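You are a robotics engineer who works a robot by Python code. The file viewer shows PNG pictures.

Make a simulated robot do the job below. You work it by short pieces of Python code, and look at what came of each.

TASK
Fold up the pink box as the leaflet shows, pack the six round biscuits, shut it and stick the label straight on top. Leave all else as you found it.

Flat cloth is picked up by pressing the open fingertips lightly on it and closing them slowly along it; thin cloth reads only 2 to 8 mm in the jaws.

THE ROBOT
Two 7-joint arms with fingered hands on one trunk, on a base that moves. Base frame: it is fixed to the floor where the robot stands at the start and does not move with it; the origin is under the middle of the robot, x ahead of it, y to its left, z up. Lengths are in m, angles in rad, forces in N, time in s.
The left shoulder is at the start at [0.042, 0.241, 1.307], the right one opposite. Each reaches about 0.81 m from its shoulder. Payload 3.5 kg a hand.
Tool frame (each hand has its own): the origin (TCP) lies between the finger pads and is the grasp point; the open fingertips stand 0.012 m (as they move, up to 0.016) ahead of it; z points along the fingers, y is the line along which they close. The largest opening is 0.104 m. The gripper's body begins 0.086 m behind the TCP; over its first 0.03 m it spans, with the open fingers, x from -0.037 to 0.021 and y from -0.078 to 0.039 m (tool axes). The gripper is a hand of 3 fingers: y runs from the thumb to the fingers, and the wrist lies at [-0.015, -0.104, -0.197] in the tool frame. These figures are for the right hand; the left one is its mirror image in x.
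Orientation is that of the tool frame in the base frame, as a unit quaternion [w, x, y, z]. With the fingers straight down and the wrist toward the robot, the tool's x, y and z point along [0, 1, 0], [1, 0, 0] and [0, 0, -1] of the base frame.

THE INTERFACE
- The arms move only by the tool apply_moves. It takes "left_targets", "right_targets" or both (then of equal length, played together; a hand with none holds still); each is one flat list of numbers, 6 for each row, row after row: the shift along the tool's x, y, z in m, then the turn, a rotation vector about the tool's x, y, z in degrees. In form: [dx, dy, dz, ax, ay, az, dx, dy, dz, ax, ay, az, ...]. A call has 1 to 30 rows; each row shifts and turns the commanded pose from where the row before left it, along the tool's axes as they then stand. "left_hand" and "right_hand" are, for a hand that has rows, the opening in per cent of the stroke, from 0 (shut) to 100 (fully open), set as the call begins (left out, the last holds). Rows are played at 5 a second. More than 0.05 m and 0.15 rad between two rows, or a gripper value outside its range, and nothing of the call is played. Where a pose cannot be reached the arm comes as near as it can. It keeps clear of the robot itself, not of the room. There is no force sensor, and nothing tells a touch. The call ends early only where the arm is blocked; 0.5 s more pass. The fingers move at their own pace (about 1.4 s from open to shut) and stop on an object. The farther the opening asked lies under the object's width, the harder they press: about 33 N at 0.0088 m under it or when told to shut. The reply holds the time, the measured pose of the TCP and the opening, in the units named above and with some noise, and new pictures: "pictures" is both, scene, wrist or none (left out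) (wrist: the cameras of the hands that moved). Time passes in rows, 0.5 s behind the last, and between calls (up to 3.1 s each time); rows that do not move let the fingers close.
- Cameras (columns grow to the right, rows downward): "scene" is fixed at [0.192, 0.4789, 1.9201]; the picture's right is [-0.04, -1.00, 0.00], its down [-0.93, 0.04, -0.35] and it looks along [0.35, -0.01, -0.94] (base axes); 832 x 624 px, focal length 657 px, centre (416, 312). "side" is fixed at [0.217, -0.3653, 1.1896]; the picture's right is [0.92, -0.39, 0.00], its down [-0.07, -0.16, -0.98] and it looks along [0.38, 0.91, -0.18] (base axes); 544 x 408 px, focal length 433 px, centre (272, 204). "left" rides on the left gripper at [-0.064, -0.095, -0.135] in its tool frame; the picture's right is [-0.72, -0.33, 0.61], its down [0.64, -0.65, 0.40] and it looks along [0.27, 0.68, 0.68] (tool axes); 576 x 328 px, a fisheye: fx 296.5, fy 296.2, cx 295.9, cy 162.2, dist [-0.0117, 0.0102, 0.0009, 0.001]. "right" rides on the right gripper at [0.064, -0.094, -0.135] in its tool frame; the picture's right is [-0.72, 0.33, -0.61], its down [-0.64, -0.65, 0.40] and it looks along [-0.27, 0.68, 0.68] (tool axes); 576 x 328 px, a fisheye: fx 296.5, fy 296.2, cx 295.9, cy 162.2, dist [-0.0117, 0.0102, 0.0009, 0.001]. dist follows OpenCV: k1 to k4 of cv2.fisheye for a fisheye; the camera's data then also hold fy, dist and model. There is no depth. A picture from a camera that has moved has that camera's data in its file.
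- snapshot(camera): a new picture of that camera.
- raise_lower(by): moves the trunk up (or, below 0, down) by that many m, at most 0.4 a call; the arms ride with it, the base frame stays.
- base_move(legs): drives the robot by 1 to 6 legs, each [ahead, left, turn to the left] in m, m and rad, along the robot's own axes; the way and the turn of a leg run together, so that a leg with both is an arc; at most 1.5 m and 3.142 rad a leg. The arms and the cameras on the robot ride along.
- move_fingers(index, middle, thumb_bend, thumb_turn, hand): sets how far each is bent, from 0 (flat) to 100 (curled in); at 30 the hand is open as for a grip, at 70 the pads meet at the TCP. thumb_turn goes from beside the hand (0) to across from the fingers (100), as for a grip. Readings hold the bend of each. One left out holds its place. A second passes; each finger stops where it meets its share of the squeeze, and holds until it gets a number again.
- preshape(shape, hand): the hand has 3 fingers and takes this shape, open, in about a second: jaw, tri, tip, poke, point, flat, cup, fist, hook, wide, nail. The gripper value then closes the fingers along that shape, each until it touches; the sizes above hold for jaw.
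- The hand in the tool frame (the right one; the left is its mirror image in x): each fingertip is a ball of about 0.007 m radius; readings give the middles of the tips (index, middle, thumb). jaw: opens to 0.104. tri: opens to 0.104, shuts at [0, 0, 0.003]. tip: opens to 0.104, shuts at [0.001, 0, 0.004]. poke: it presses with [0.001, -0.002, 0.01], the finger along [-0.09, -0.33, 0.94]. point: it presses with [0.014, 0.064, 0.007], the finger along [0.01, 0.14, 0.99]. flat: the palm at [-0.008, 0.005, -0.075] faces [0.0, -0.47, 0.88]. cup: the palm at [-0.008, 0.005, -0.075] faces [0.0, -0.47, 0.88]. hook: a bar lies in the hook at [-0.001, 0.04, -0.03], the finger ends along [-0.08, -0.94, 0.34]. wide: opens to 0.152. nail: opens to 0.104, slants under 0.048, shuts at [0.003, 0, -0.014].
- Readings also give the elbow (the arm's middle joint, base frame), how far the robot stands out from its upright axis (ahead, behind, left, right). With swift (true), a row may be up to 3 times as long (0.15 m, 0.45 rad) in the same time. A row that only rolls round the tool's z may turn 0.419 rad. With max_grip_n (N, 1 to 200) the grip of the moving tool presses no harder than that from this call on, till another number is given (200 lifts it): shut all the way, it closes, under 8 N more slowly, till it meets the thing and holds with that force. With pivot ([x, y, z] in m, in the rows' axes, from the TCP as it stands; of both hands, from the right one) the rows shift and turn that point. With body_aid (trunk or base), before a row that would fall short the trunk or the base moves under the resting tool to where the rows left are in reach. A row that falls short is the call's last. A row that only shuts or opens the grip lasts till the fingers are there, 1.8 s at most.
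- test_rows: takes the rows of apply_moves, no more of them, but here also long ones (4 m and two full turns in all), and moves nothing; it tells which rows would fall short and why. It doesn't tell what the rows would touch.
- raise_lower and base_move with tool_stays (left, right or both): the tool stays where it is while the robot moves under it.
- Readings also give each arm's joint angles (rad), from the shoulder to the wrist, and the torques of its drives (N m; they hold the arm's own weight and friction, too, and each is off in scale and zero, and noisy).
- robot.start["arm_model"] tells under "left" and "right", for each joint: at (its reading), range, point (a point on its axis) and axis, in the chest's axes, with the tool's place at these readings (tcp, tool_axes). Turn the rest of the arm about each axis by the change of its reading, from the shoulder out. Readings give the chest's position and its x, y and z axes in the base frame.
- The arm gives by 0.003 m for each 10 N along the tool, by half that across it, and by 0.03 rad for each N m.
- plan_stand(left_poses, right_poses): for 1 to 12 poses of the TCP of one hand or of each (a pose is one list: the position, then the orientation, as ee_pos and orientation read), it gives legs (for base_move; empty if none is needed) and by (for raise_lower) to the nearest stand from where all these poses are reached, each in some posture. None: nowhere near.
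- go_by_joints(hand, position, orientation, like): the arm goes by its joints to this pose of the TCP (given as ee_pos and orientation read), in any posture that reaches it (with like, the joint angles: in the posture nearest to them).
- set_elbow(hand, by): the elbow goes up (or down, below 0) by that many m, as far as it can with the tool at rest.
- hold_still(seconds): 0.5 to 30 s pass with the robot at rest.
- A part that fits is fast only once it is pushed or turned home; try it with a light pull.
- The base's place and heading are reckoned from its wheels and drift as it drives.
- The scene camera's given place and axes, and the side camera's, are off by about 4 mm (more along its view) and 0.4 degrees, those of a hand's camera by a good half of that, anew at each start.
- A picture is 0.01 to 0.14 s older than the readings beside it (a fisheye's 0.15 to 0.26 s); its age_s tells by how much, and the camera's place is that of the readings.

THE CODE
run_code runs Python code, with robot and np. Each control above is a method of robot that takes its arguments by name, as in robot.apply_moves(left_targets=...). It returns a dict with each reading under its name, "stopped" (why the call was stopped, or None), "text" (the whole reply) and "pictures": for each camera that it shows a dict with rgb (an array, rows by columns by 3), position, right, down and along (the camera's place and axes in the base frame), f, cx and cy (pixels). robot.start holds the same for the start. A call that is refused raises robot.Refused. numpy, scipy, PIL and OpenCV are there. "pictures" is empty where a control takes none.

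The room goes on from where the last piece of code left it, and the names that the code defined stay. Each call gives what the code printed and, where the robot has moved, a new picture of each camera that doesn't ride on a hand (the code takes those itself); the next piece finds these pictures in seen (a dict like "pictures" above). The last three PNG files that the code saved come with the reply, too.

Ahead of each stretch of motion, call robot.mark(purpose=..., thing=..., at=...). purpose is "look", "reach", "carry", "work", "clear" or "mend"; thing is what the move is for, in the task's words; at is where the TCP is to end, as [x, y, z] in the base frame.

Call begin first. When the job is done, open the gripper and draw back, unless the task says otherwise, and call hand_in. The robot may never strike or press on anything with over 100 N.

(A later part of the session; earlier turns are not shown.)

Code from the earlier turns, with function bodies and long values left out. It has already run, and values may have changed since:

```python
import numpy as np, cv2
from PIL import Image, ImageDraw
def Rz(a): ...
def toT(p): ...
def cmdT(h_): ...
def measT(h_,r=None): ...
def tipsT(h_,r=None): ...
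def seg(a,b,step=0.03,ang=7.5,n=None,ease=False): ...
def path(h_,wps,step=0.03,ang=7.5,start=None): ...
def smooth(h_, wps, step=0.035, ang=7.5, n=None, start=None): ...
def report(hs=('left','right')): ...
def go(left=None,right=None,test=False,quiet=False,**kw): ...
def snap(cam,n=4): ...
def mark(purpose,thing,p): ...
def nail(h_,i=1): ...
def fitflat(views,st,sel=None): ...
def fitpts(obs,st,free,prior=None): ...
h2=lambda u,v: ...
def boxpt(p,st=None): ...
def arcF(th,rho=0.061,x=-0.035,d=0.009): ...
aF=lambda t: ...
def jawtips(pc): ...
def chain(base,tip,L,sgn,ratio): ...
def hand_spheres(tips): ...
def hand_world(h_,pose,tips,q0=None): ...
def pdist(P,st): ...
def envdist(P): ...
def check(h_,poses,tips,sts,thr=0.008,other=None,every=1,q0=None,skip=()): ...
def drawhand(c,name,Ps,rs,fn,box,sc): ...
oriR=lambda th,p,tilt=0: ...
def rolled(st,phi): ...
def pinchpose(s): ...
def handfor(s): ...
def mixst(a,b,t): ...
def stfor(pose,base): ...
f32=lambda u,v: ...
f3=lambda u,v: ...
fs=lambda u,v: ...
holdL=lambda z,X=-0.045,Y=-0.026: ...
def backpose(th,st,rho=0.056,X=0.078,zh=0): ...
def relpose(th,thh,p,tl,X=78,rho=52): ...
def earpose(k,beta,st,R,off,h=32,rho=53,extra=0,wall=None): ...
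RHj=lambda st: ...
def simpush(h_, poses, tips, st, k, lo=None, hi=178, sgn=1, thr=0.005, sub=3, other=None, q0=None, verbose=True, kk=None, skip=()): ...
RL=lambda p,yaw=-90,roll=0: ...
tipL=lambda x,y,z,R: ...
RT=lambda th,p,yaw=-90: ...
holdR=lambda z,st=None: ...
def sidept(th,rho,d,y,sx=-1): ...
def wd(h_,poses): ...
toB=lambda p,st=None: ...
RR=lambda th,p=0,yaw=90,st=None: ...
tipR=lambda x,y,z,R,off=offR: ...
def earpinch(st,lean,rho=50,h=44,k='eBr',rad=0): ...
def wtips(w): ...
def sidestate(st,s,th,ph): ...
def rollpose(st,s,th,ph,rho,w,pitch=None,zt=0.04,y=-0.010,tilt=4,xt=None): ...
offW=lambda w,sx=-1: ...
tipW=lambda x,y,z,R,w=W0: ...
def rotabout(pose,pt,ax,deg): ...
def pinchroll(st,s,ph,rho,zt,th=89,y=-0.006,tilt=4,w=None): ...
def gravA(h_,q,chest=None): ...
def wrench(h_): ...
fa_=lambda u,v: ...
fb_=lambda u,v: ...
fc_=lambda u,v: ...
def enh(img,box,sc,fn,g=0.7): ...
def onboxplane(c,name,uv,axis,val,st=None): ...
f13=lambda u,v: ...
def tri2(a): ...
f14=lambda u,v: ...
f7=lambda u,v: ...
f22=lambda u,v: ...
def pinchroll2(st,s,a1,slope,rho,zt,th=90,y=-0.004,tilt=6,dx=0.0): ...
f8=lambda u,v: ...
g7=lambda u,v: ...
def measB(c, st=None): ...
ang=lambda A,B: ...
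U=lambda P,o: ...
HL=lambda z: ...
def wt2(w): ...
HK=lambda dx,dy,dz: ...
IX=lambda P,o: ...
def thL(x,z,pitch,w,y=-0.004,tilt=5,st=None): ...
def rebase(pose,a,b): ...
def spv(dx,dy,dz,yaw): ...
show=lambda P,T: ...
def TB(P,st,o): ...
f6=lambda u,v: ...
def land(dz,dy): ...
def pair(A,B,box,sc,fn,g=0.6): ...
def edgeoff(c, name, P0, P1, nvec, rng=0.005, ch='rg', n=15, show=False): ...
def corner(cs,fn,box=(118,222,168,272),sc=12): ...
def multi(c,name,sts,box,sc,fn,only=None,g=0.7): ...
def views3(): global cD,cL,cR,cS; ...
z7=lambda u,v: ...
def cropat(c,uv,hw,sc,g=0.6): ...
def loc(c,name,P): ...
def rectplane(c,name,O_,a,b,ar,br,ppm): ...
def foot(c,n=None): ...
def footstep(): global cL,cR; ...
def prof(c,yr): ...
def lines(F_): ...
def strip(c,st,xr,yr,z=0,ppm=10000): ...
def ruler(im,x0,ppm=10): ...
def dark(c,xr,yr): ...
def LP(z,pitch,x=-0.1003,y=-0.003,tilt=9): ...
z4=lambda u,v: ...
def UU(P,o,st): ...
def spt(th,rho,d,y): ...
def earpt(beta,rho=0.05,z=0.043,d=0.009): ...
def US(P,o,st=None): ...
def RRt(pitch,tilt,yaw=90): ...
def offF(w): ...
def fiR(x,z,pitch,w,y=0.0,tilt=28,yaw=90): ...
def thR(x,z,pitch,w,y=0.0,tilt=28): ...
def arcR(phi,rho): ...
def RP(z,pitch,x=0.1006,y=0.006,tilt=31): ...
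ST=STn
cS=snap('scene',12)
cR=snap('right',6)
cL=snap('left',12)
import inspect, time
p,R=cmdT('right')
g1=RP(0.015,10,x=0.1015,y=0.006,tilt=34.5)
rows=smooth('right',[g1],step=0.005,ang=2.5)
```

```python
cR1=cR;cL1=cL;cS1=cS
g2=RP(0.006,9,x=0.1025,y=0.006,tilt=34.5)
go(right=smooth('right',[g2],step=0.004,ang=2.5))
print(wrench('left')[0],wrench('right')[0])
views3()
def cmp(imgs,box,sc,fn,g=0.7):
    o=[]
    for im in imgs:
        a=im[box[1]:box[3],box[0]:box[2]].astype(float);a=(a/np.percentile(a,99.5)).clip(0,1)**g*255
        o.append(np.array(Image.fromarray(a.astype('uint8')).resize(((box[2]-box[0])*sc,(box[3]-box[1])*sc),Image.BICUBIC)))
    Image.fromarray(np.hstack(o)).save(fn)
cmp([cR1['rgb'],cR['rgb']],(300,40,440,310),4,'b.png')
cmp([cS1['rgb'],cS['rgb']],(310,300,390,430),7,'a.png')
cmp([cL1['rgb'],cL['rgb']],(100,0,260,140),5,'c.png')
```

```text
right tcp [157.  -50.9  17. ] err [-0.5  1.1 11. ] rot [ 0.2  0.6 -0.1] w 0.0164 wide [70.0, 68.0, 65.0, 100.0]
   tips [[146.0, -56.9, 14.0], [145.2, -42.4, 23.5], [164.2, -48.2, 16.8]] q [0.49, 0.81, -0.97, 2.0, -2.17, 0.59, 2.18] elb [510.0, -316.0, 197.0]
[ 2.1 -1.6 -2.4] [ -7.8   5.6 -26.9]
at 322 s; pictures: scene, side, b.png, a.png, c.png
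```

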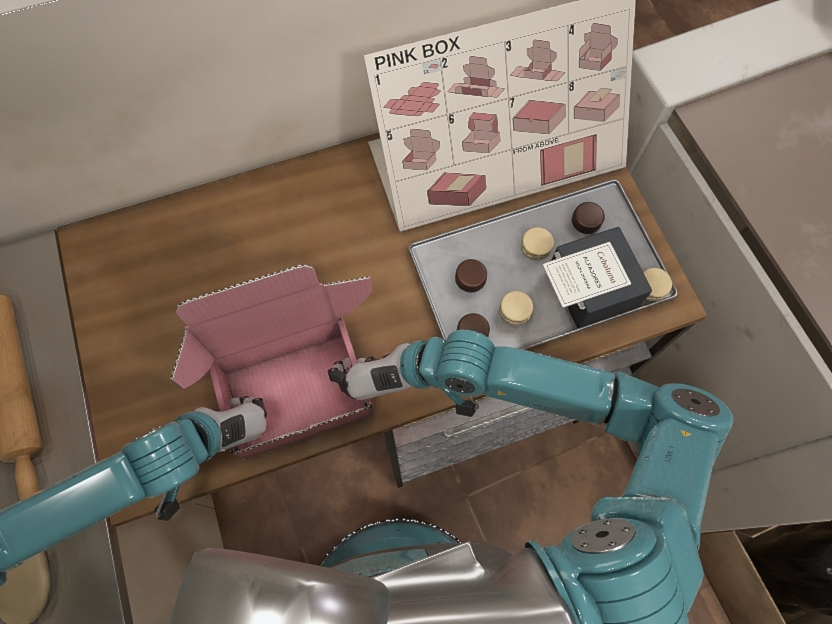

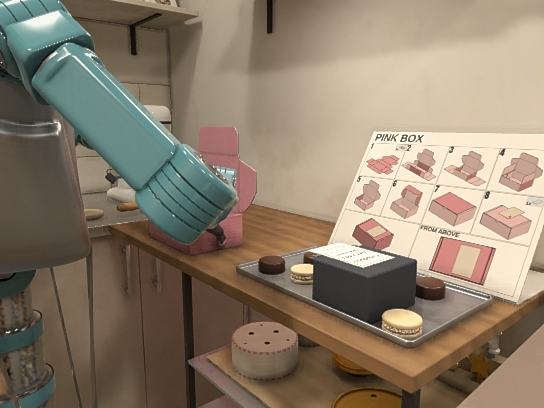

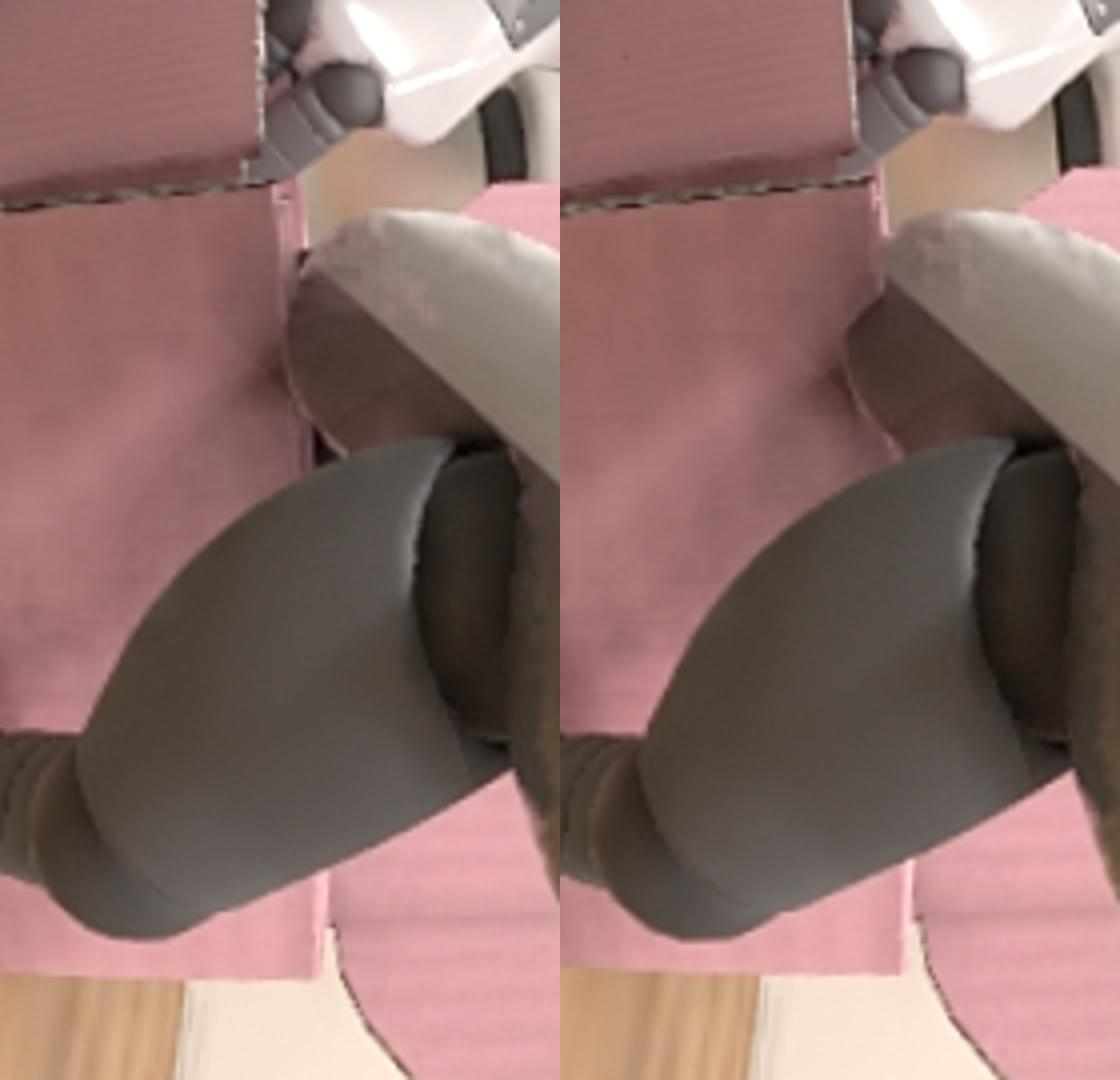

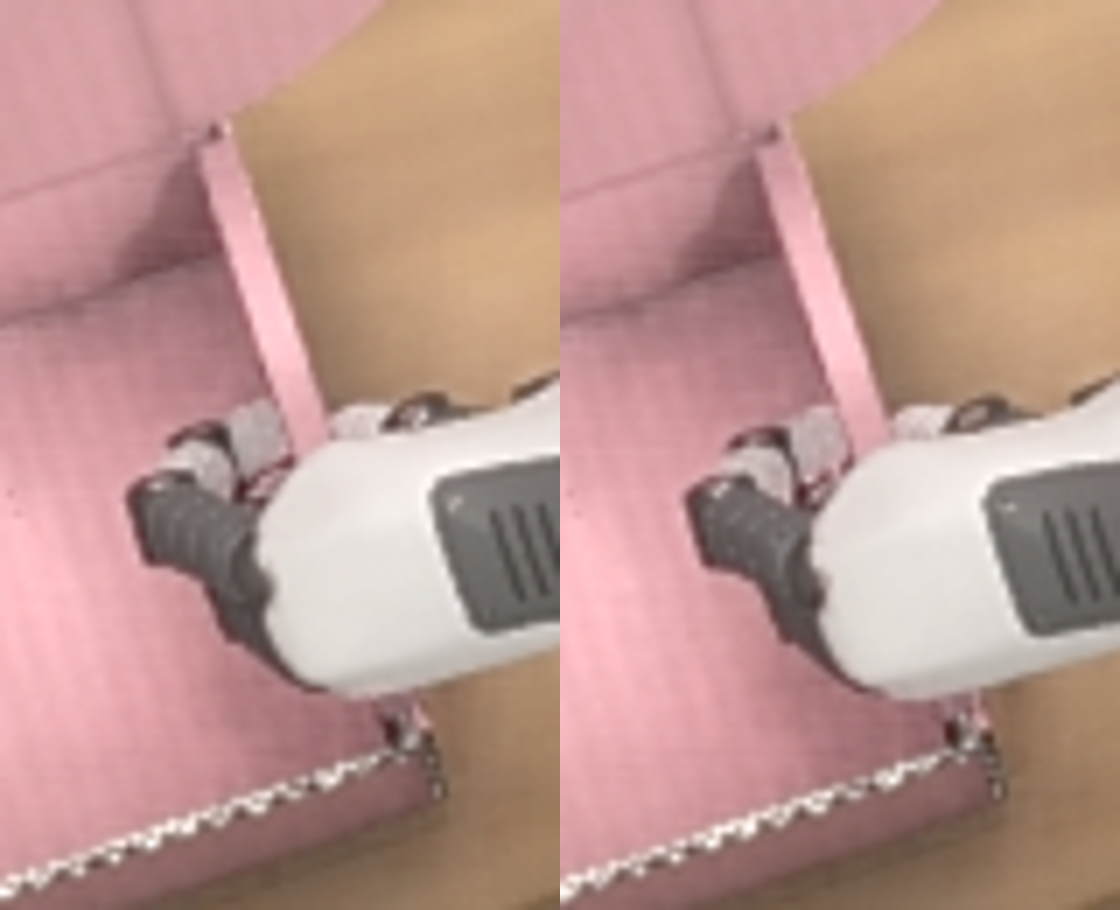

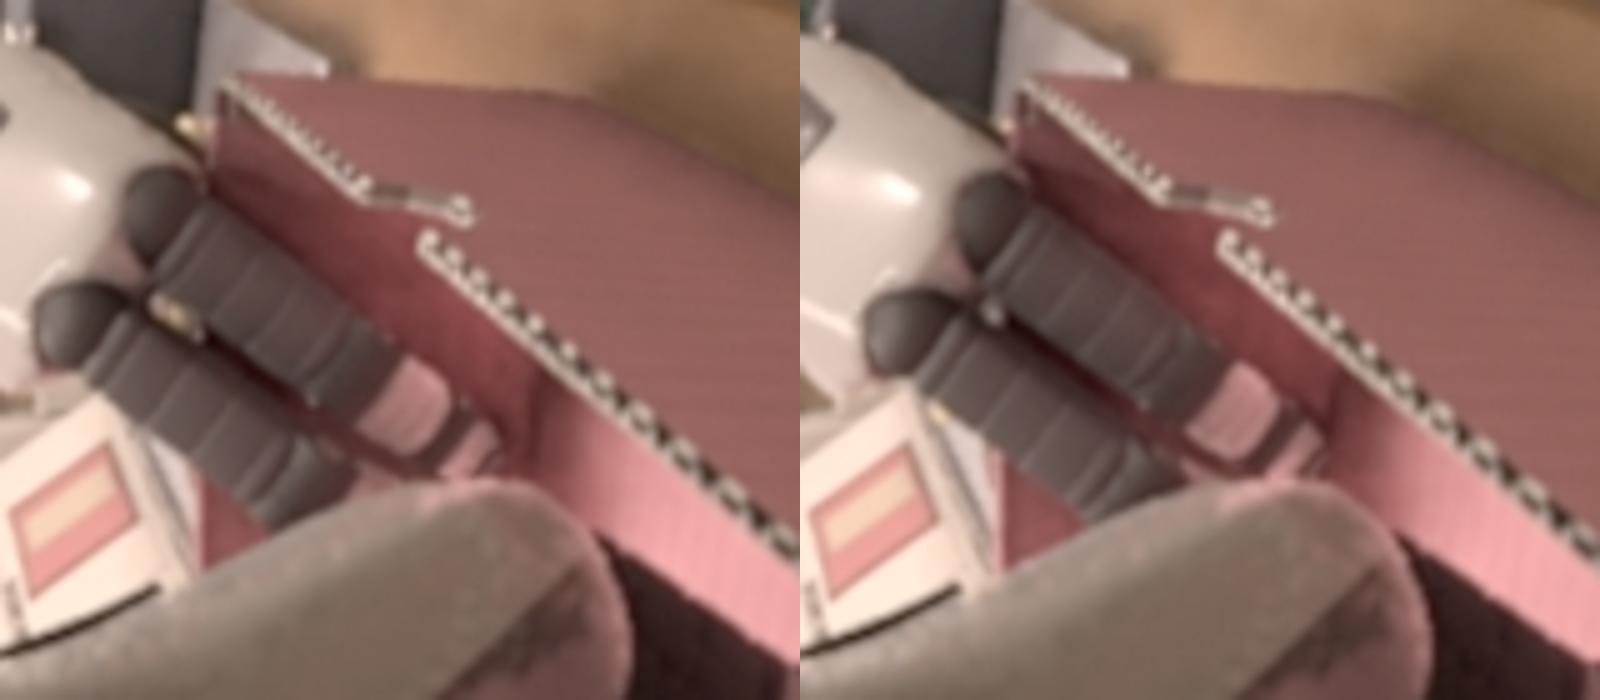

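```python
cR2=cR;cL2=cL;cS2=cS
g3=RP(0.000,8.5,x=0.1032,y=0.006,tilt=34.5)
go(right=smooth('right',[g3],step=0.004,ang=2.5))
print(wrench('left')[0],wrench('right')[0])
views3()
cmp([cR1['rgb'],cR2['rgb'],cR['rgb']],(340,50,410,310),5,'b.png')
cmp([cS1['rgb'],cS2['rgb'],cS['rgb']],(320,305,380,430),7,'a.png')
cmp([cL1['rgb'],cL2['rgb'],cL['rgb']],(185,55,235,105),10,'c.png')
```

```text
right tcp [157.3 -52.1  15.2] err [-0.9 -0.1 15.2] rot [-0.3  1.4  0. ] w 0.0165 wide [70.0, 68.0, 65.0, 100.0]
   tips [[146.3, -58.0, 12.3], [145.6, -43.4, 21.7], [164.4, -48.1, 14.9]] q [0.49, 0.81, -0.97, 1.99, -2.16, 0.58, 2.17] elb [510.0, -316.0, 197.0]
[ 2.  -1.7 -2.3] [ -7.2   5.3 -34.6]
at 323 s; pictures: scene, side, b.png, a.png, c.png
```

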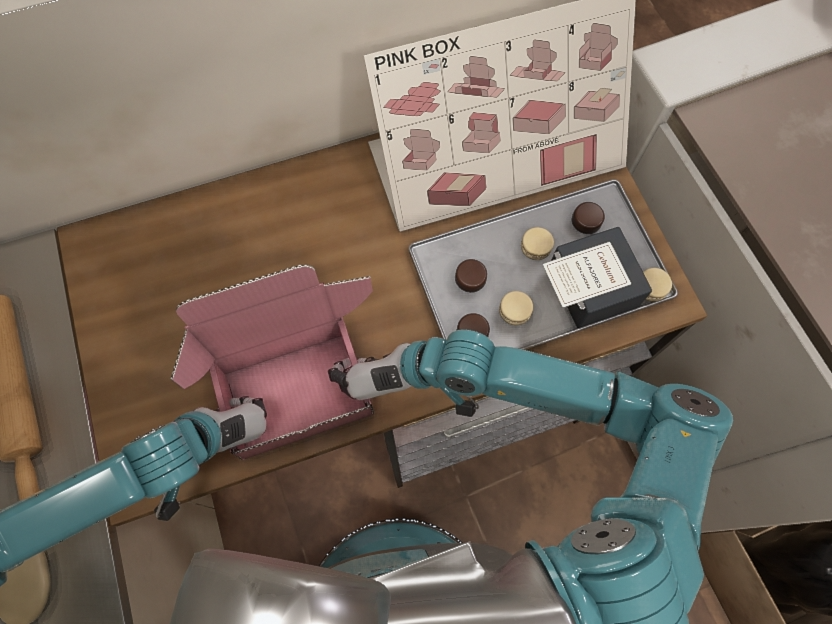

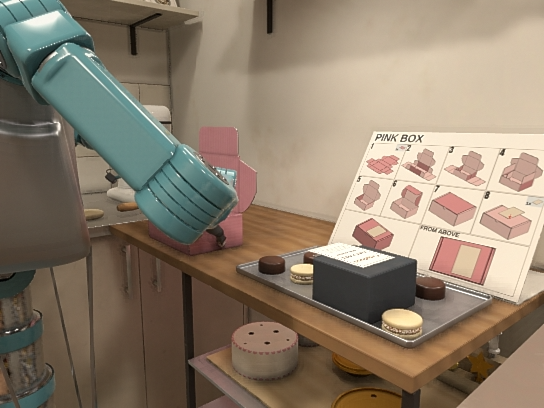

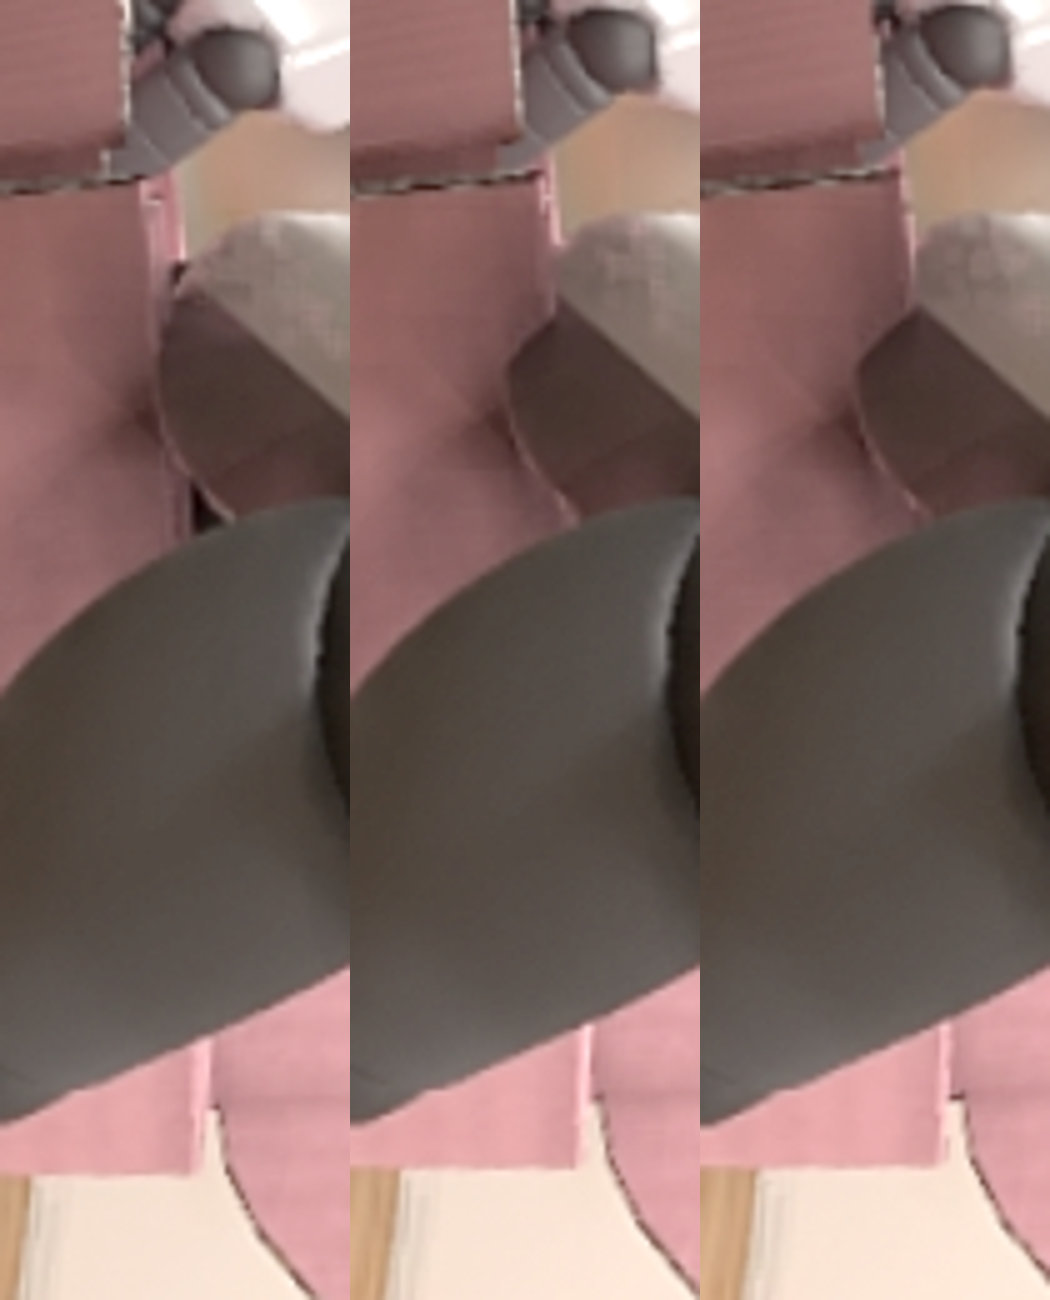

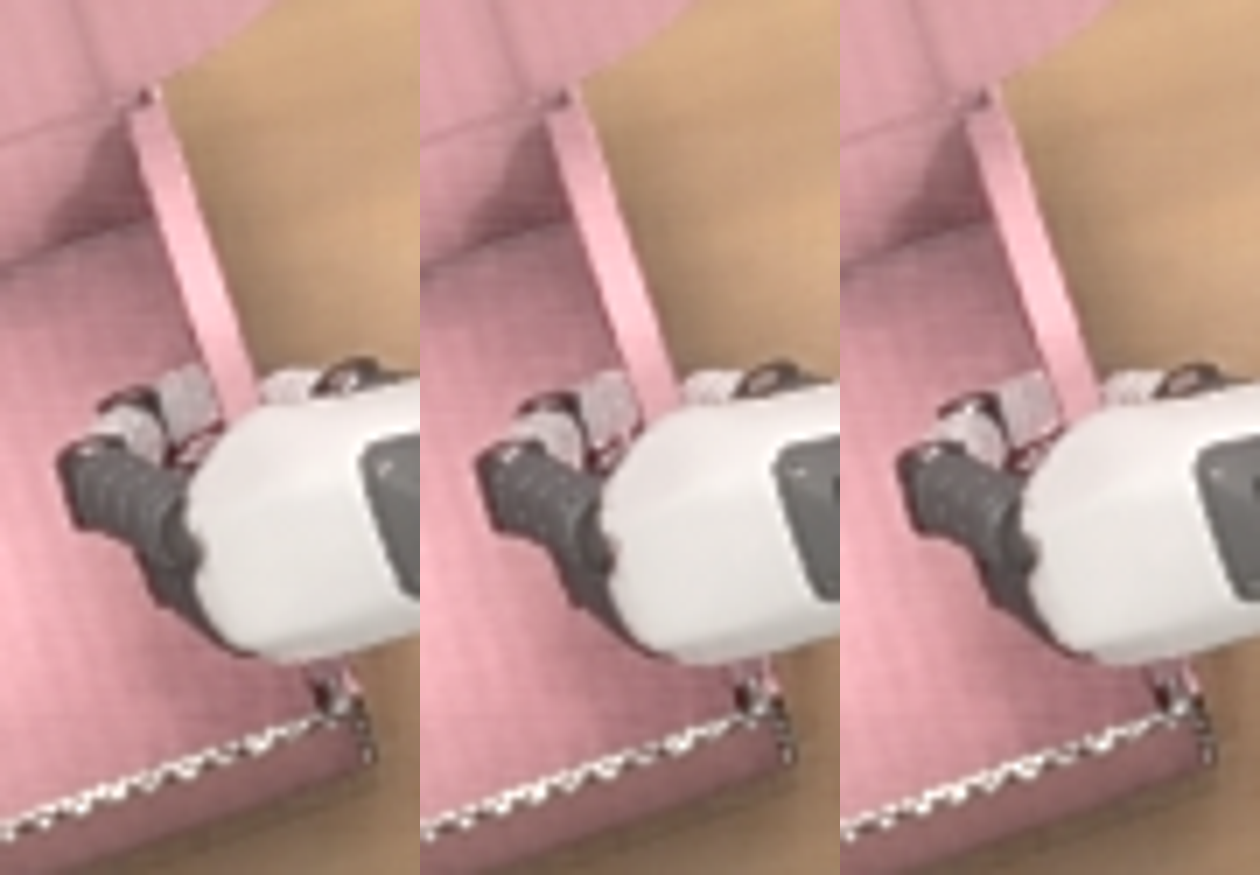

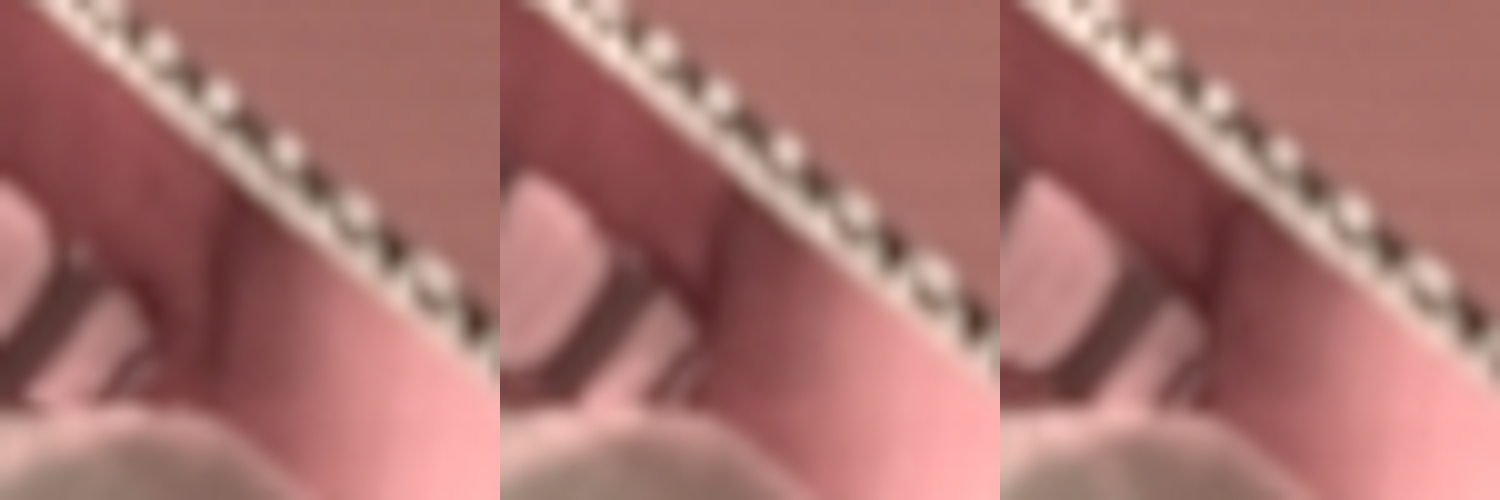

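```python
cR3=cR;cL3=cL;cS3=cS
print(toT(cR['position']),toT(cL['position']))
S2=dict(ST);S2.update(Rr=90,Ir=90)
cR8=snap('right',10);cL8=snap('left',10)
multi(cR8,'right',[None,S2],(350,60,410,120),12,'b.png')
multi(cL8,'left',[None,S2],(130,5,240,125),7,'c.png')
multi(cR8,'right',[None,S2],(360,240,420,300),12,'a.png')
```

```text
[ 0.2727 -0.174   0.0759] [-0.1184 -0.1795  0.1363]
at 323 s; pictures: b.png, c.png, a.png
```

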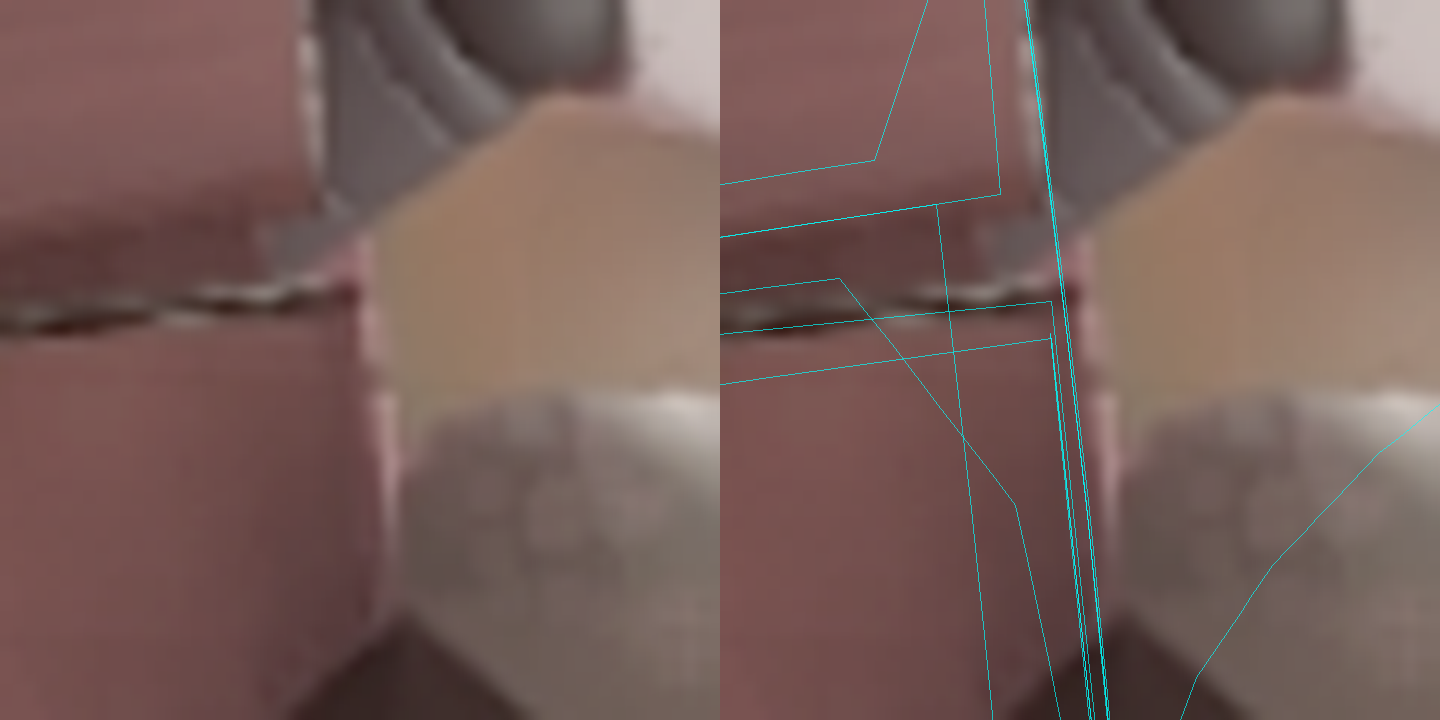

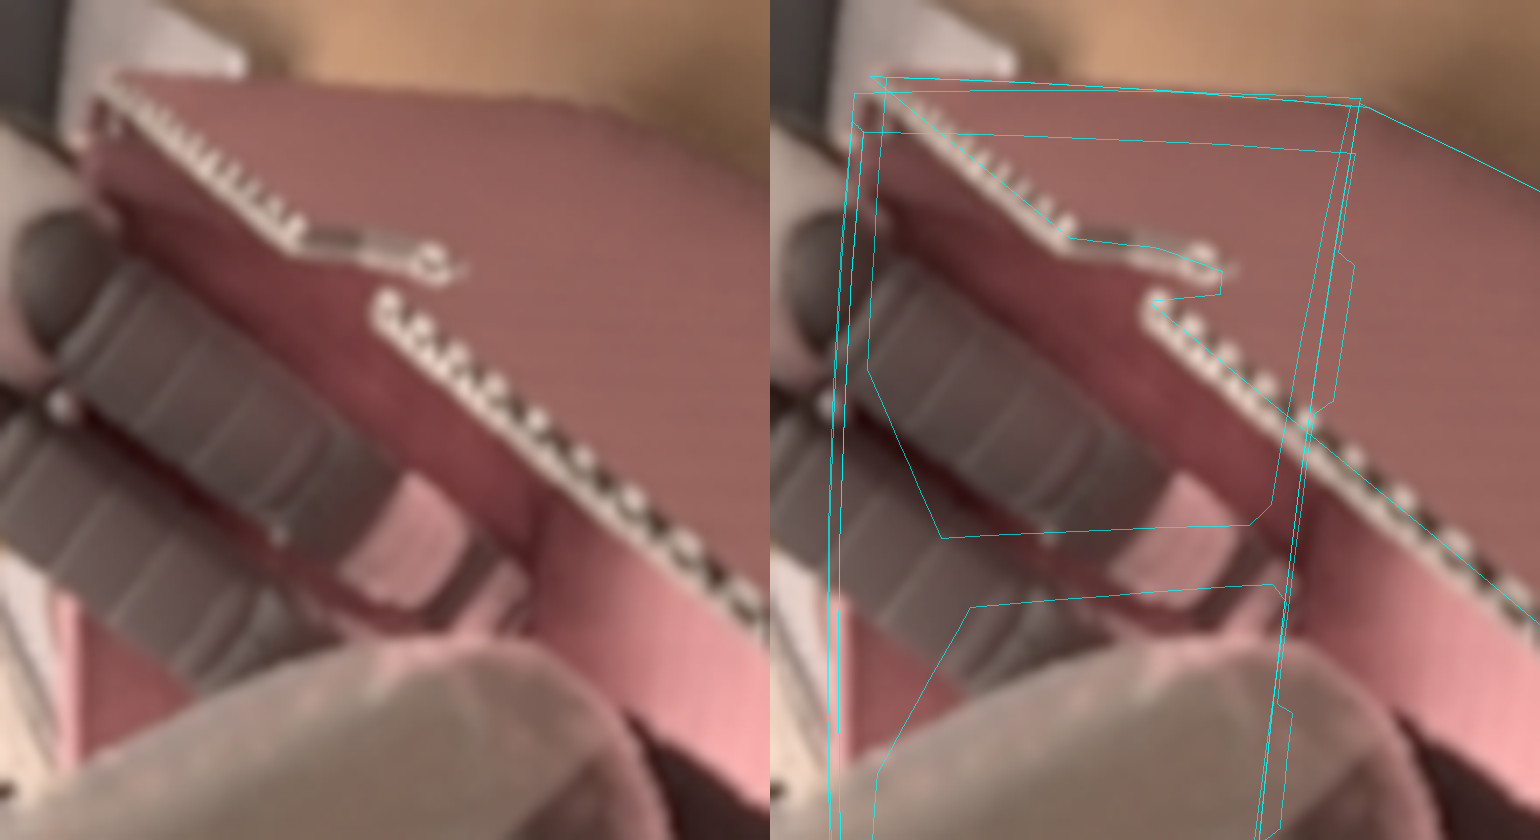

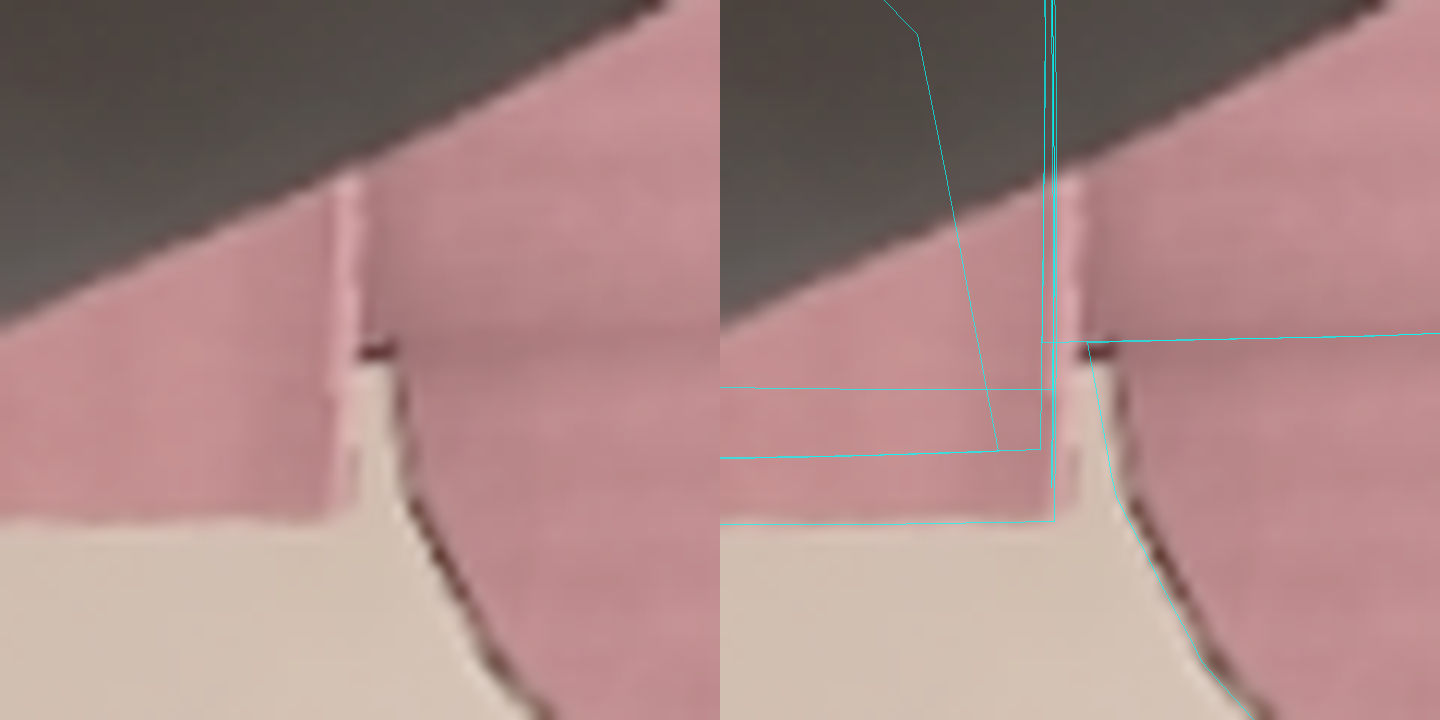

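```python
g4=RP(0.027,9,x=0.1015,y=0.006,tilt=34.5)
mark('clear','pink box: right side wall',g4[0])
c0=cmdT('right')
go(right=[c0,c0]+smooth('right',[g4],step=0.007,ang=2.5),right_hand=0.028/0.152*100)
print(wrench('left')[0],wrench('right')[0])
views3()
cmp([cR3['rgb'],cR['rgb']],(300,40,440,310),4,'b.png')
cmp([cS3['rgb'],cS['rgb']],(310,300,390,430),7,'a.png')
cmp([cL3['rgb'],cL['rgb']],(100,0,260,140),5,'c.png')
```

```text
right tcp [156.  -52.8  24.5] err [-0.5 -0.8 -2.5] rot [-0.  -0.3 -0.2] w 0.0273 wide [59.0, 60.0, 59.0, 100.0]
   tips [[134.9, -57.8, 19.9], [134.6, -43.0, 29.9], [177.4, -49.8, 19.6]] q [0.49, 0.81, -0.94, 2.03, -2.2, 0.64, 2.21] elb [508.0, -314.0, 196.0]
[-0.5 -0.1 -2.6] [-2.7  2.4 -3.1]
at 325 s; pictures: scene, side, b.png, a.png, c.png
```

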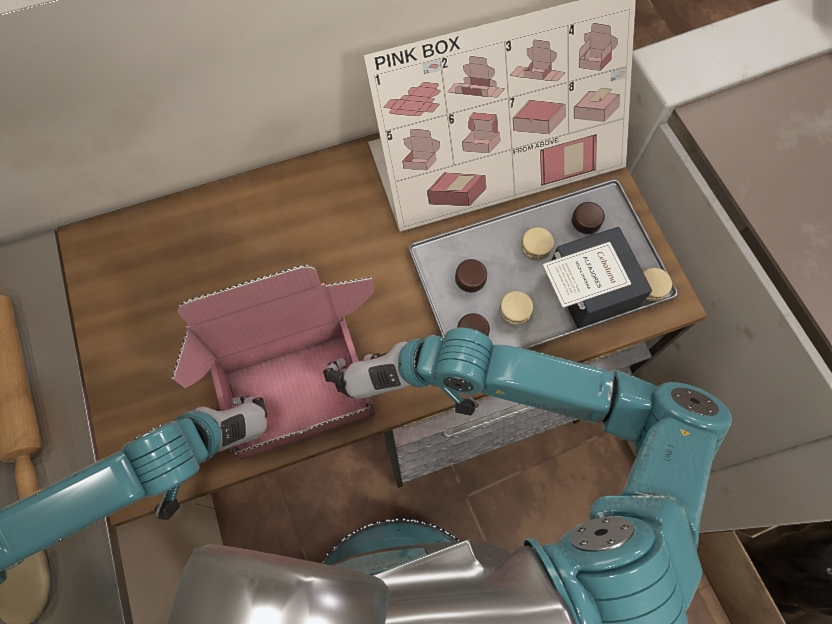

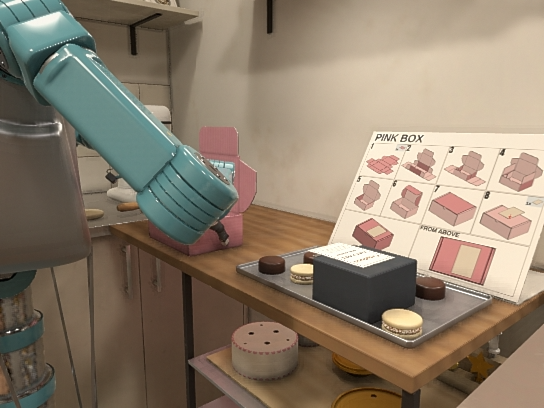

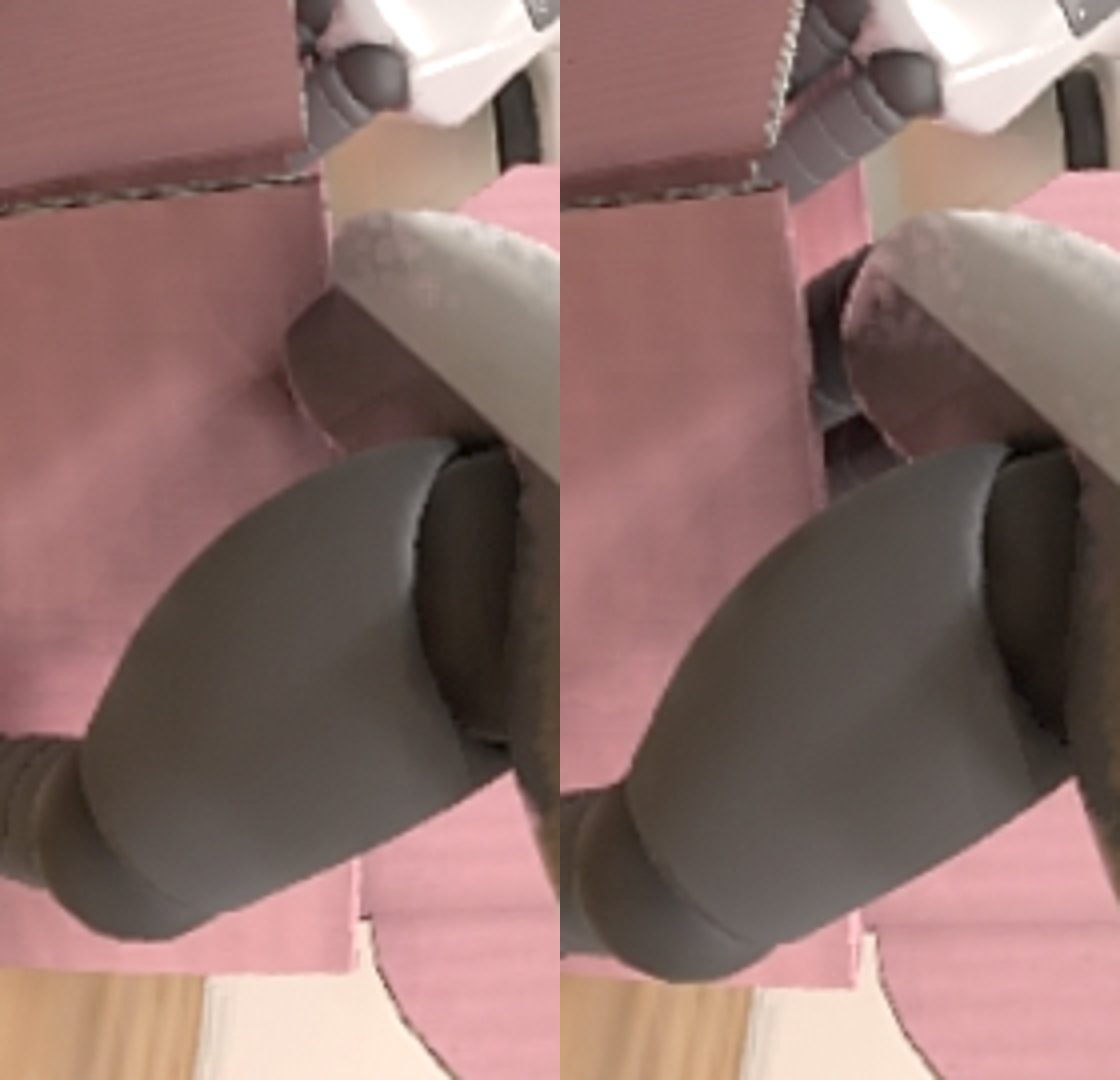

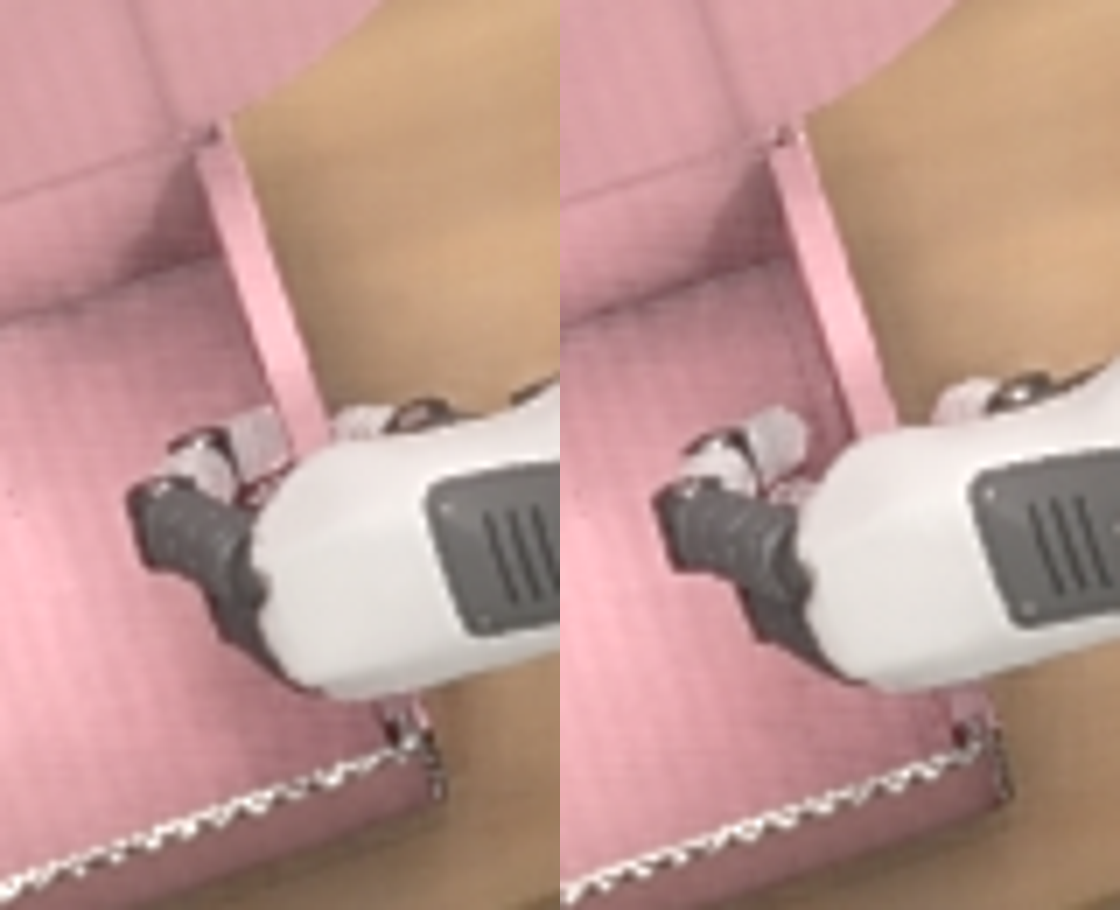

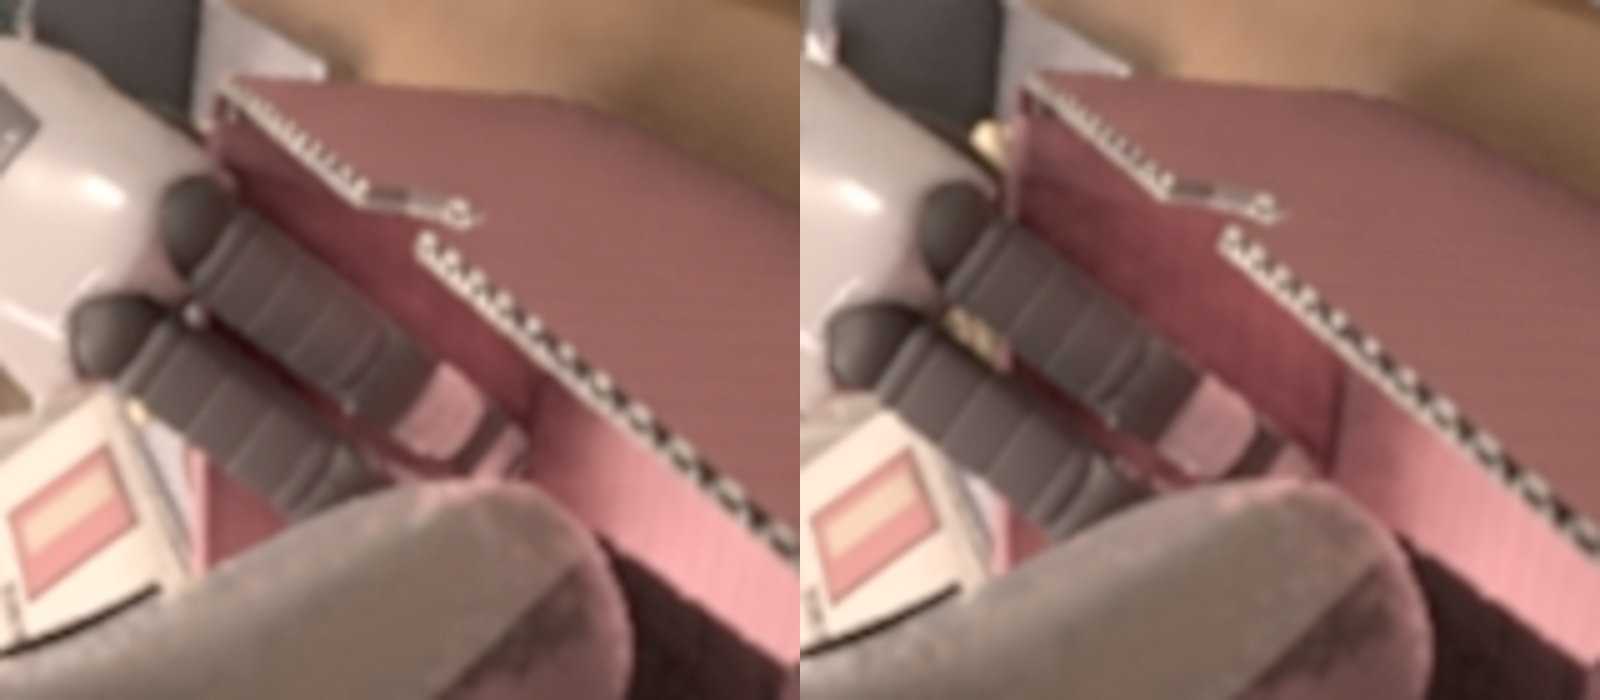

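```python
cS=snap('scene',10);cD=snap('side',10)
enh(cS['rgb'],(440,170,710,360),5,'a.png',g=1.0)
enh(cD['rgb'],(230,220,500,360),5,'b.png',g=0.8)
enh(cD['rgb'],(330,125,544,305),6,'c.png',g=1.0)
```

```text
at 325 s; pictures: a.png, b.png, c.png
```

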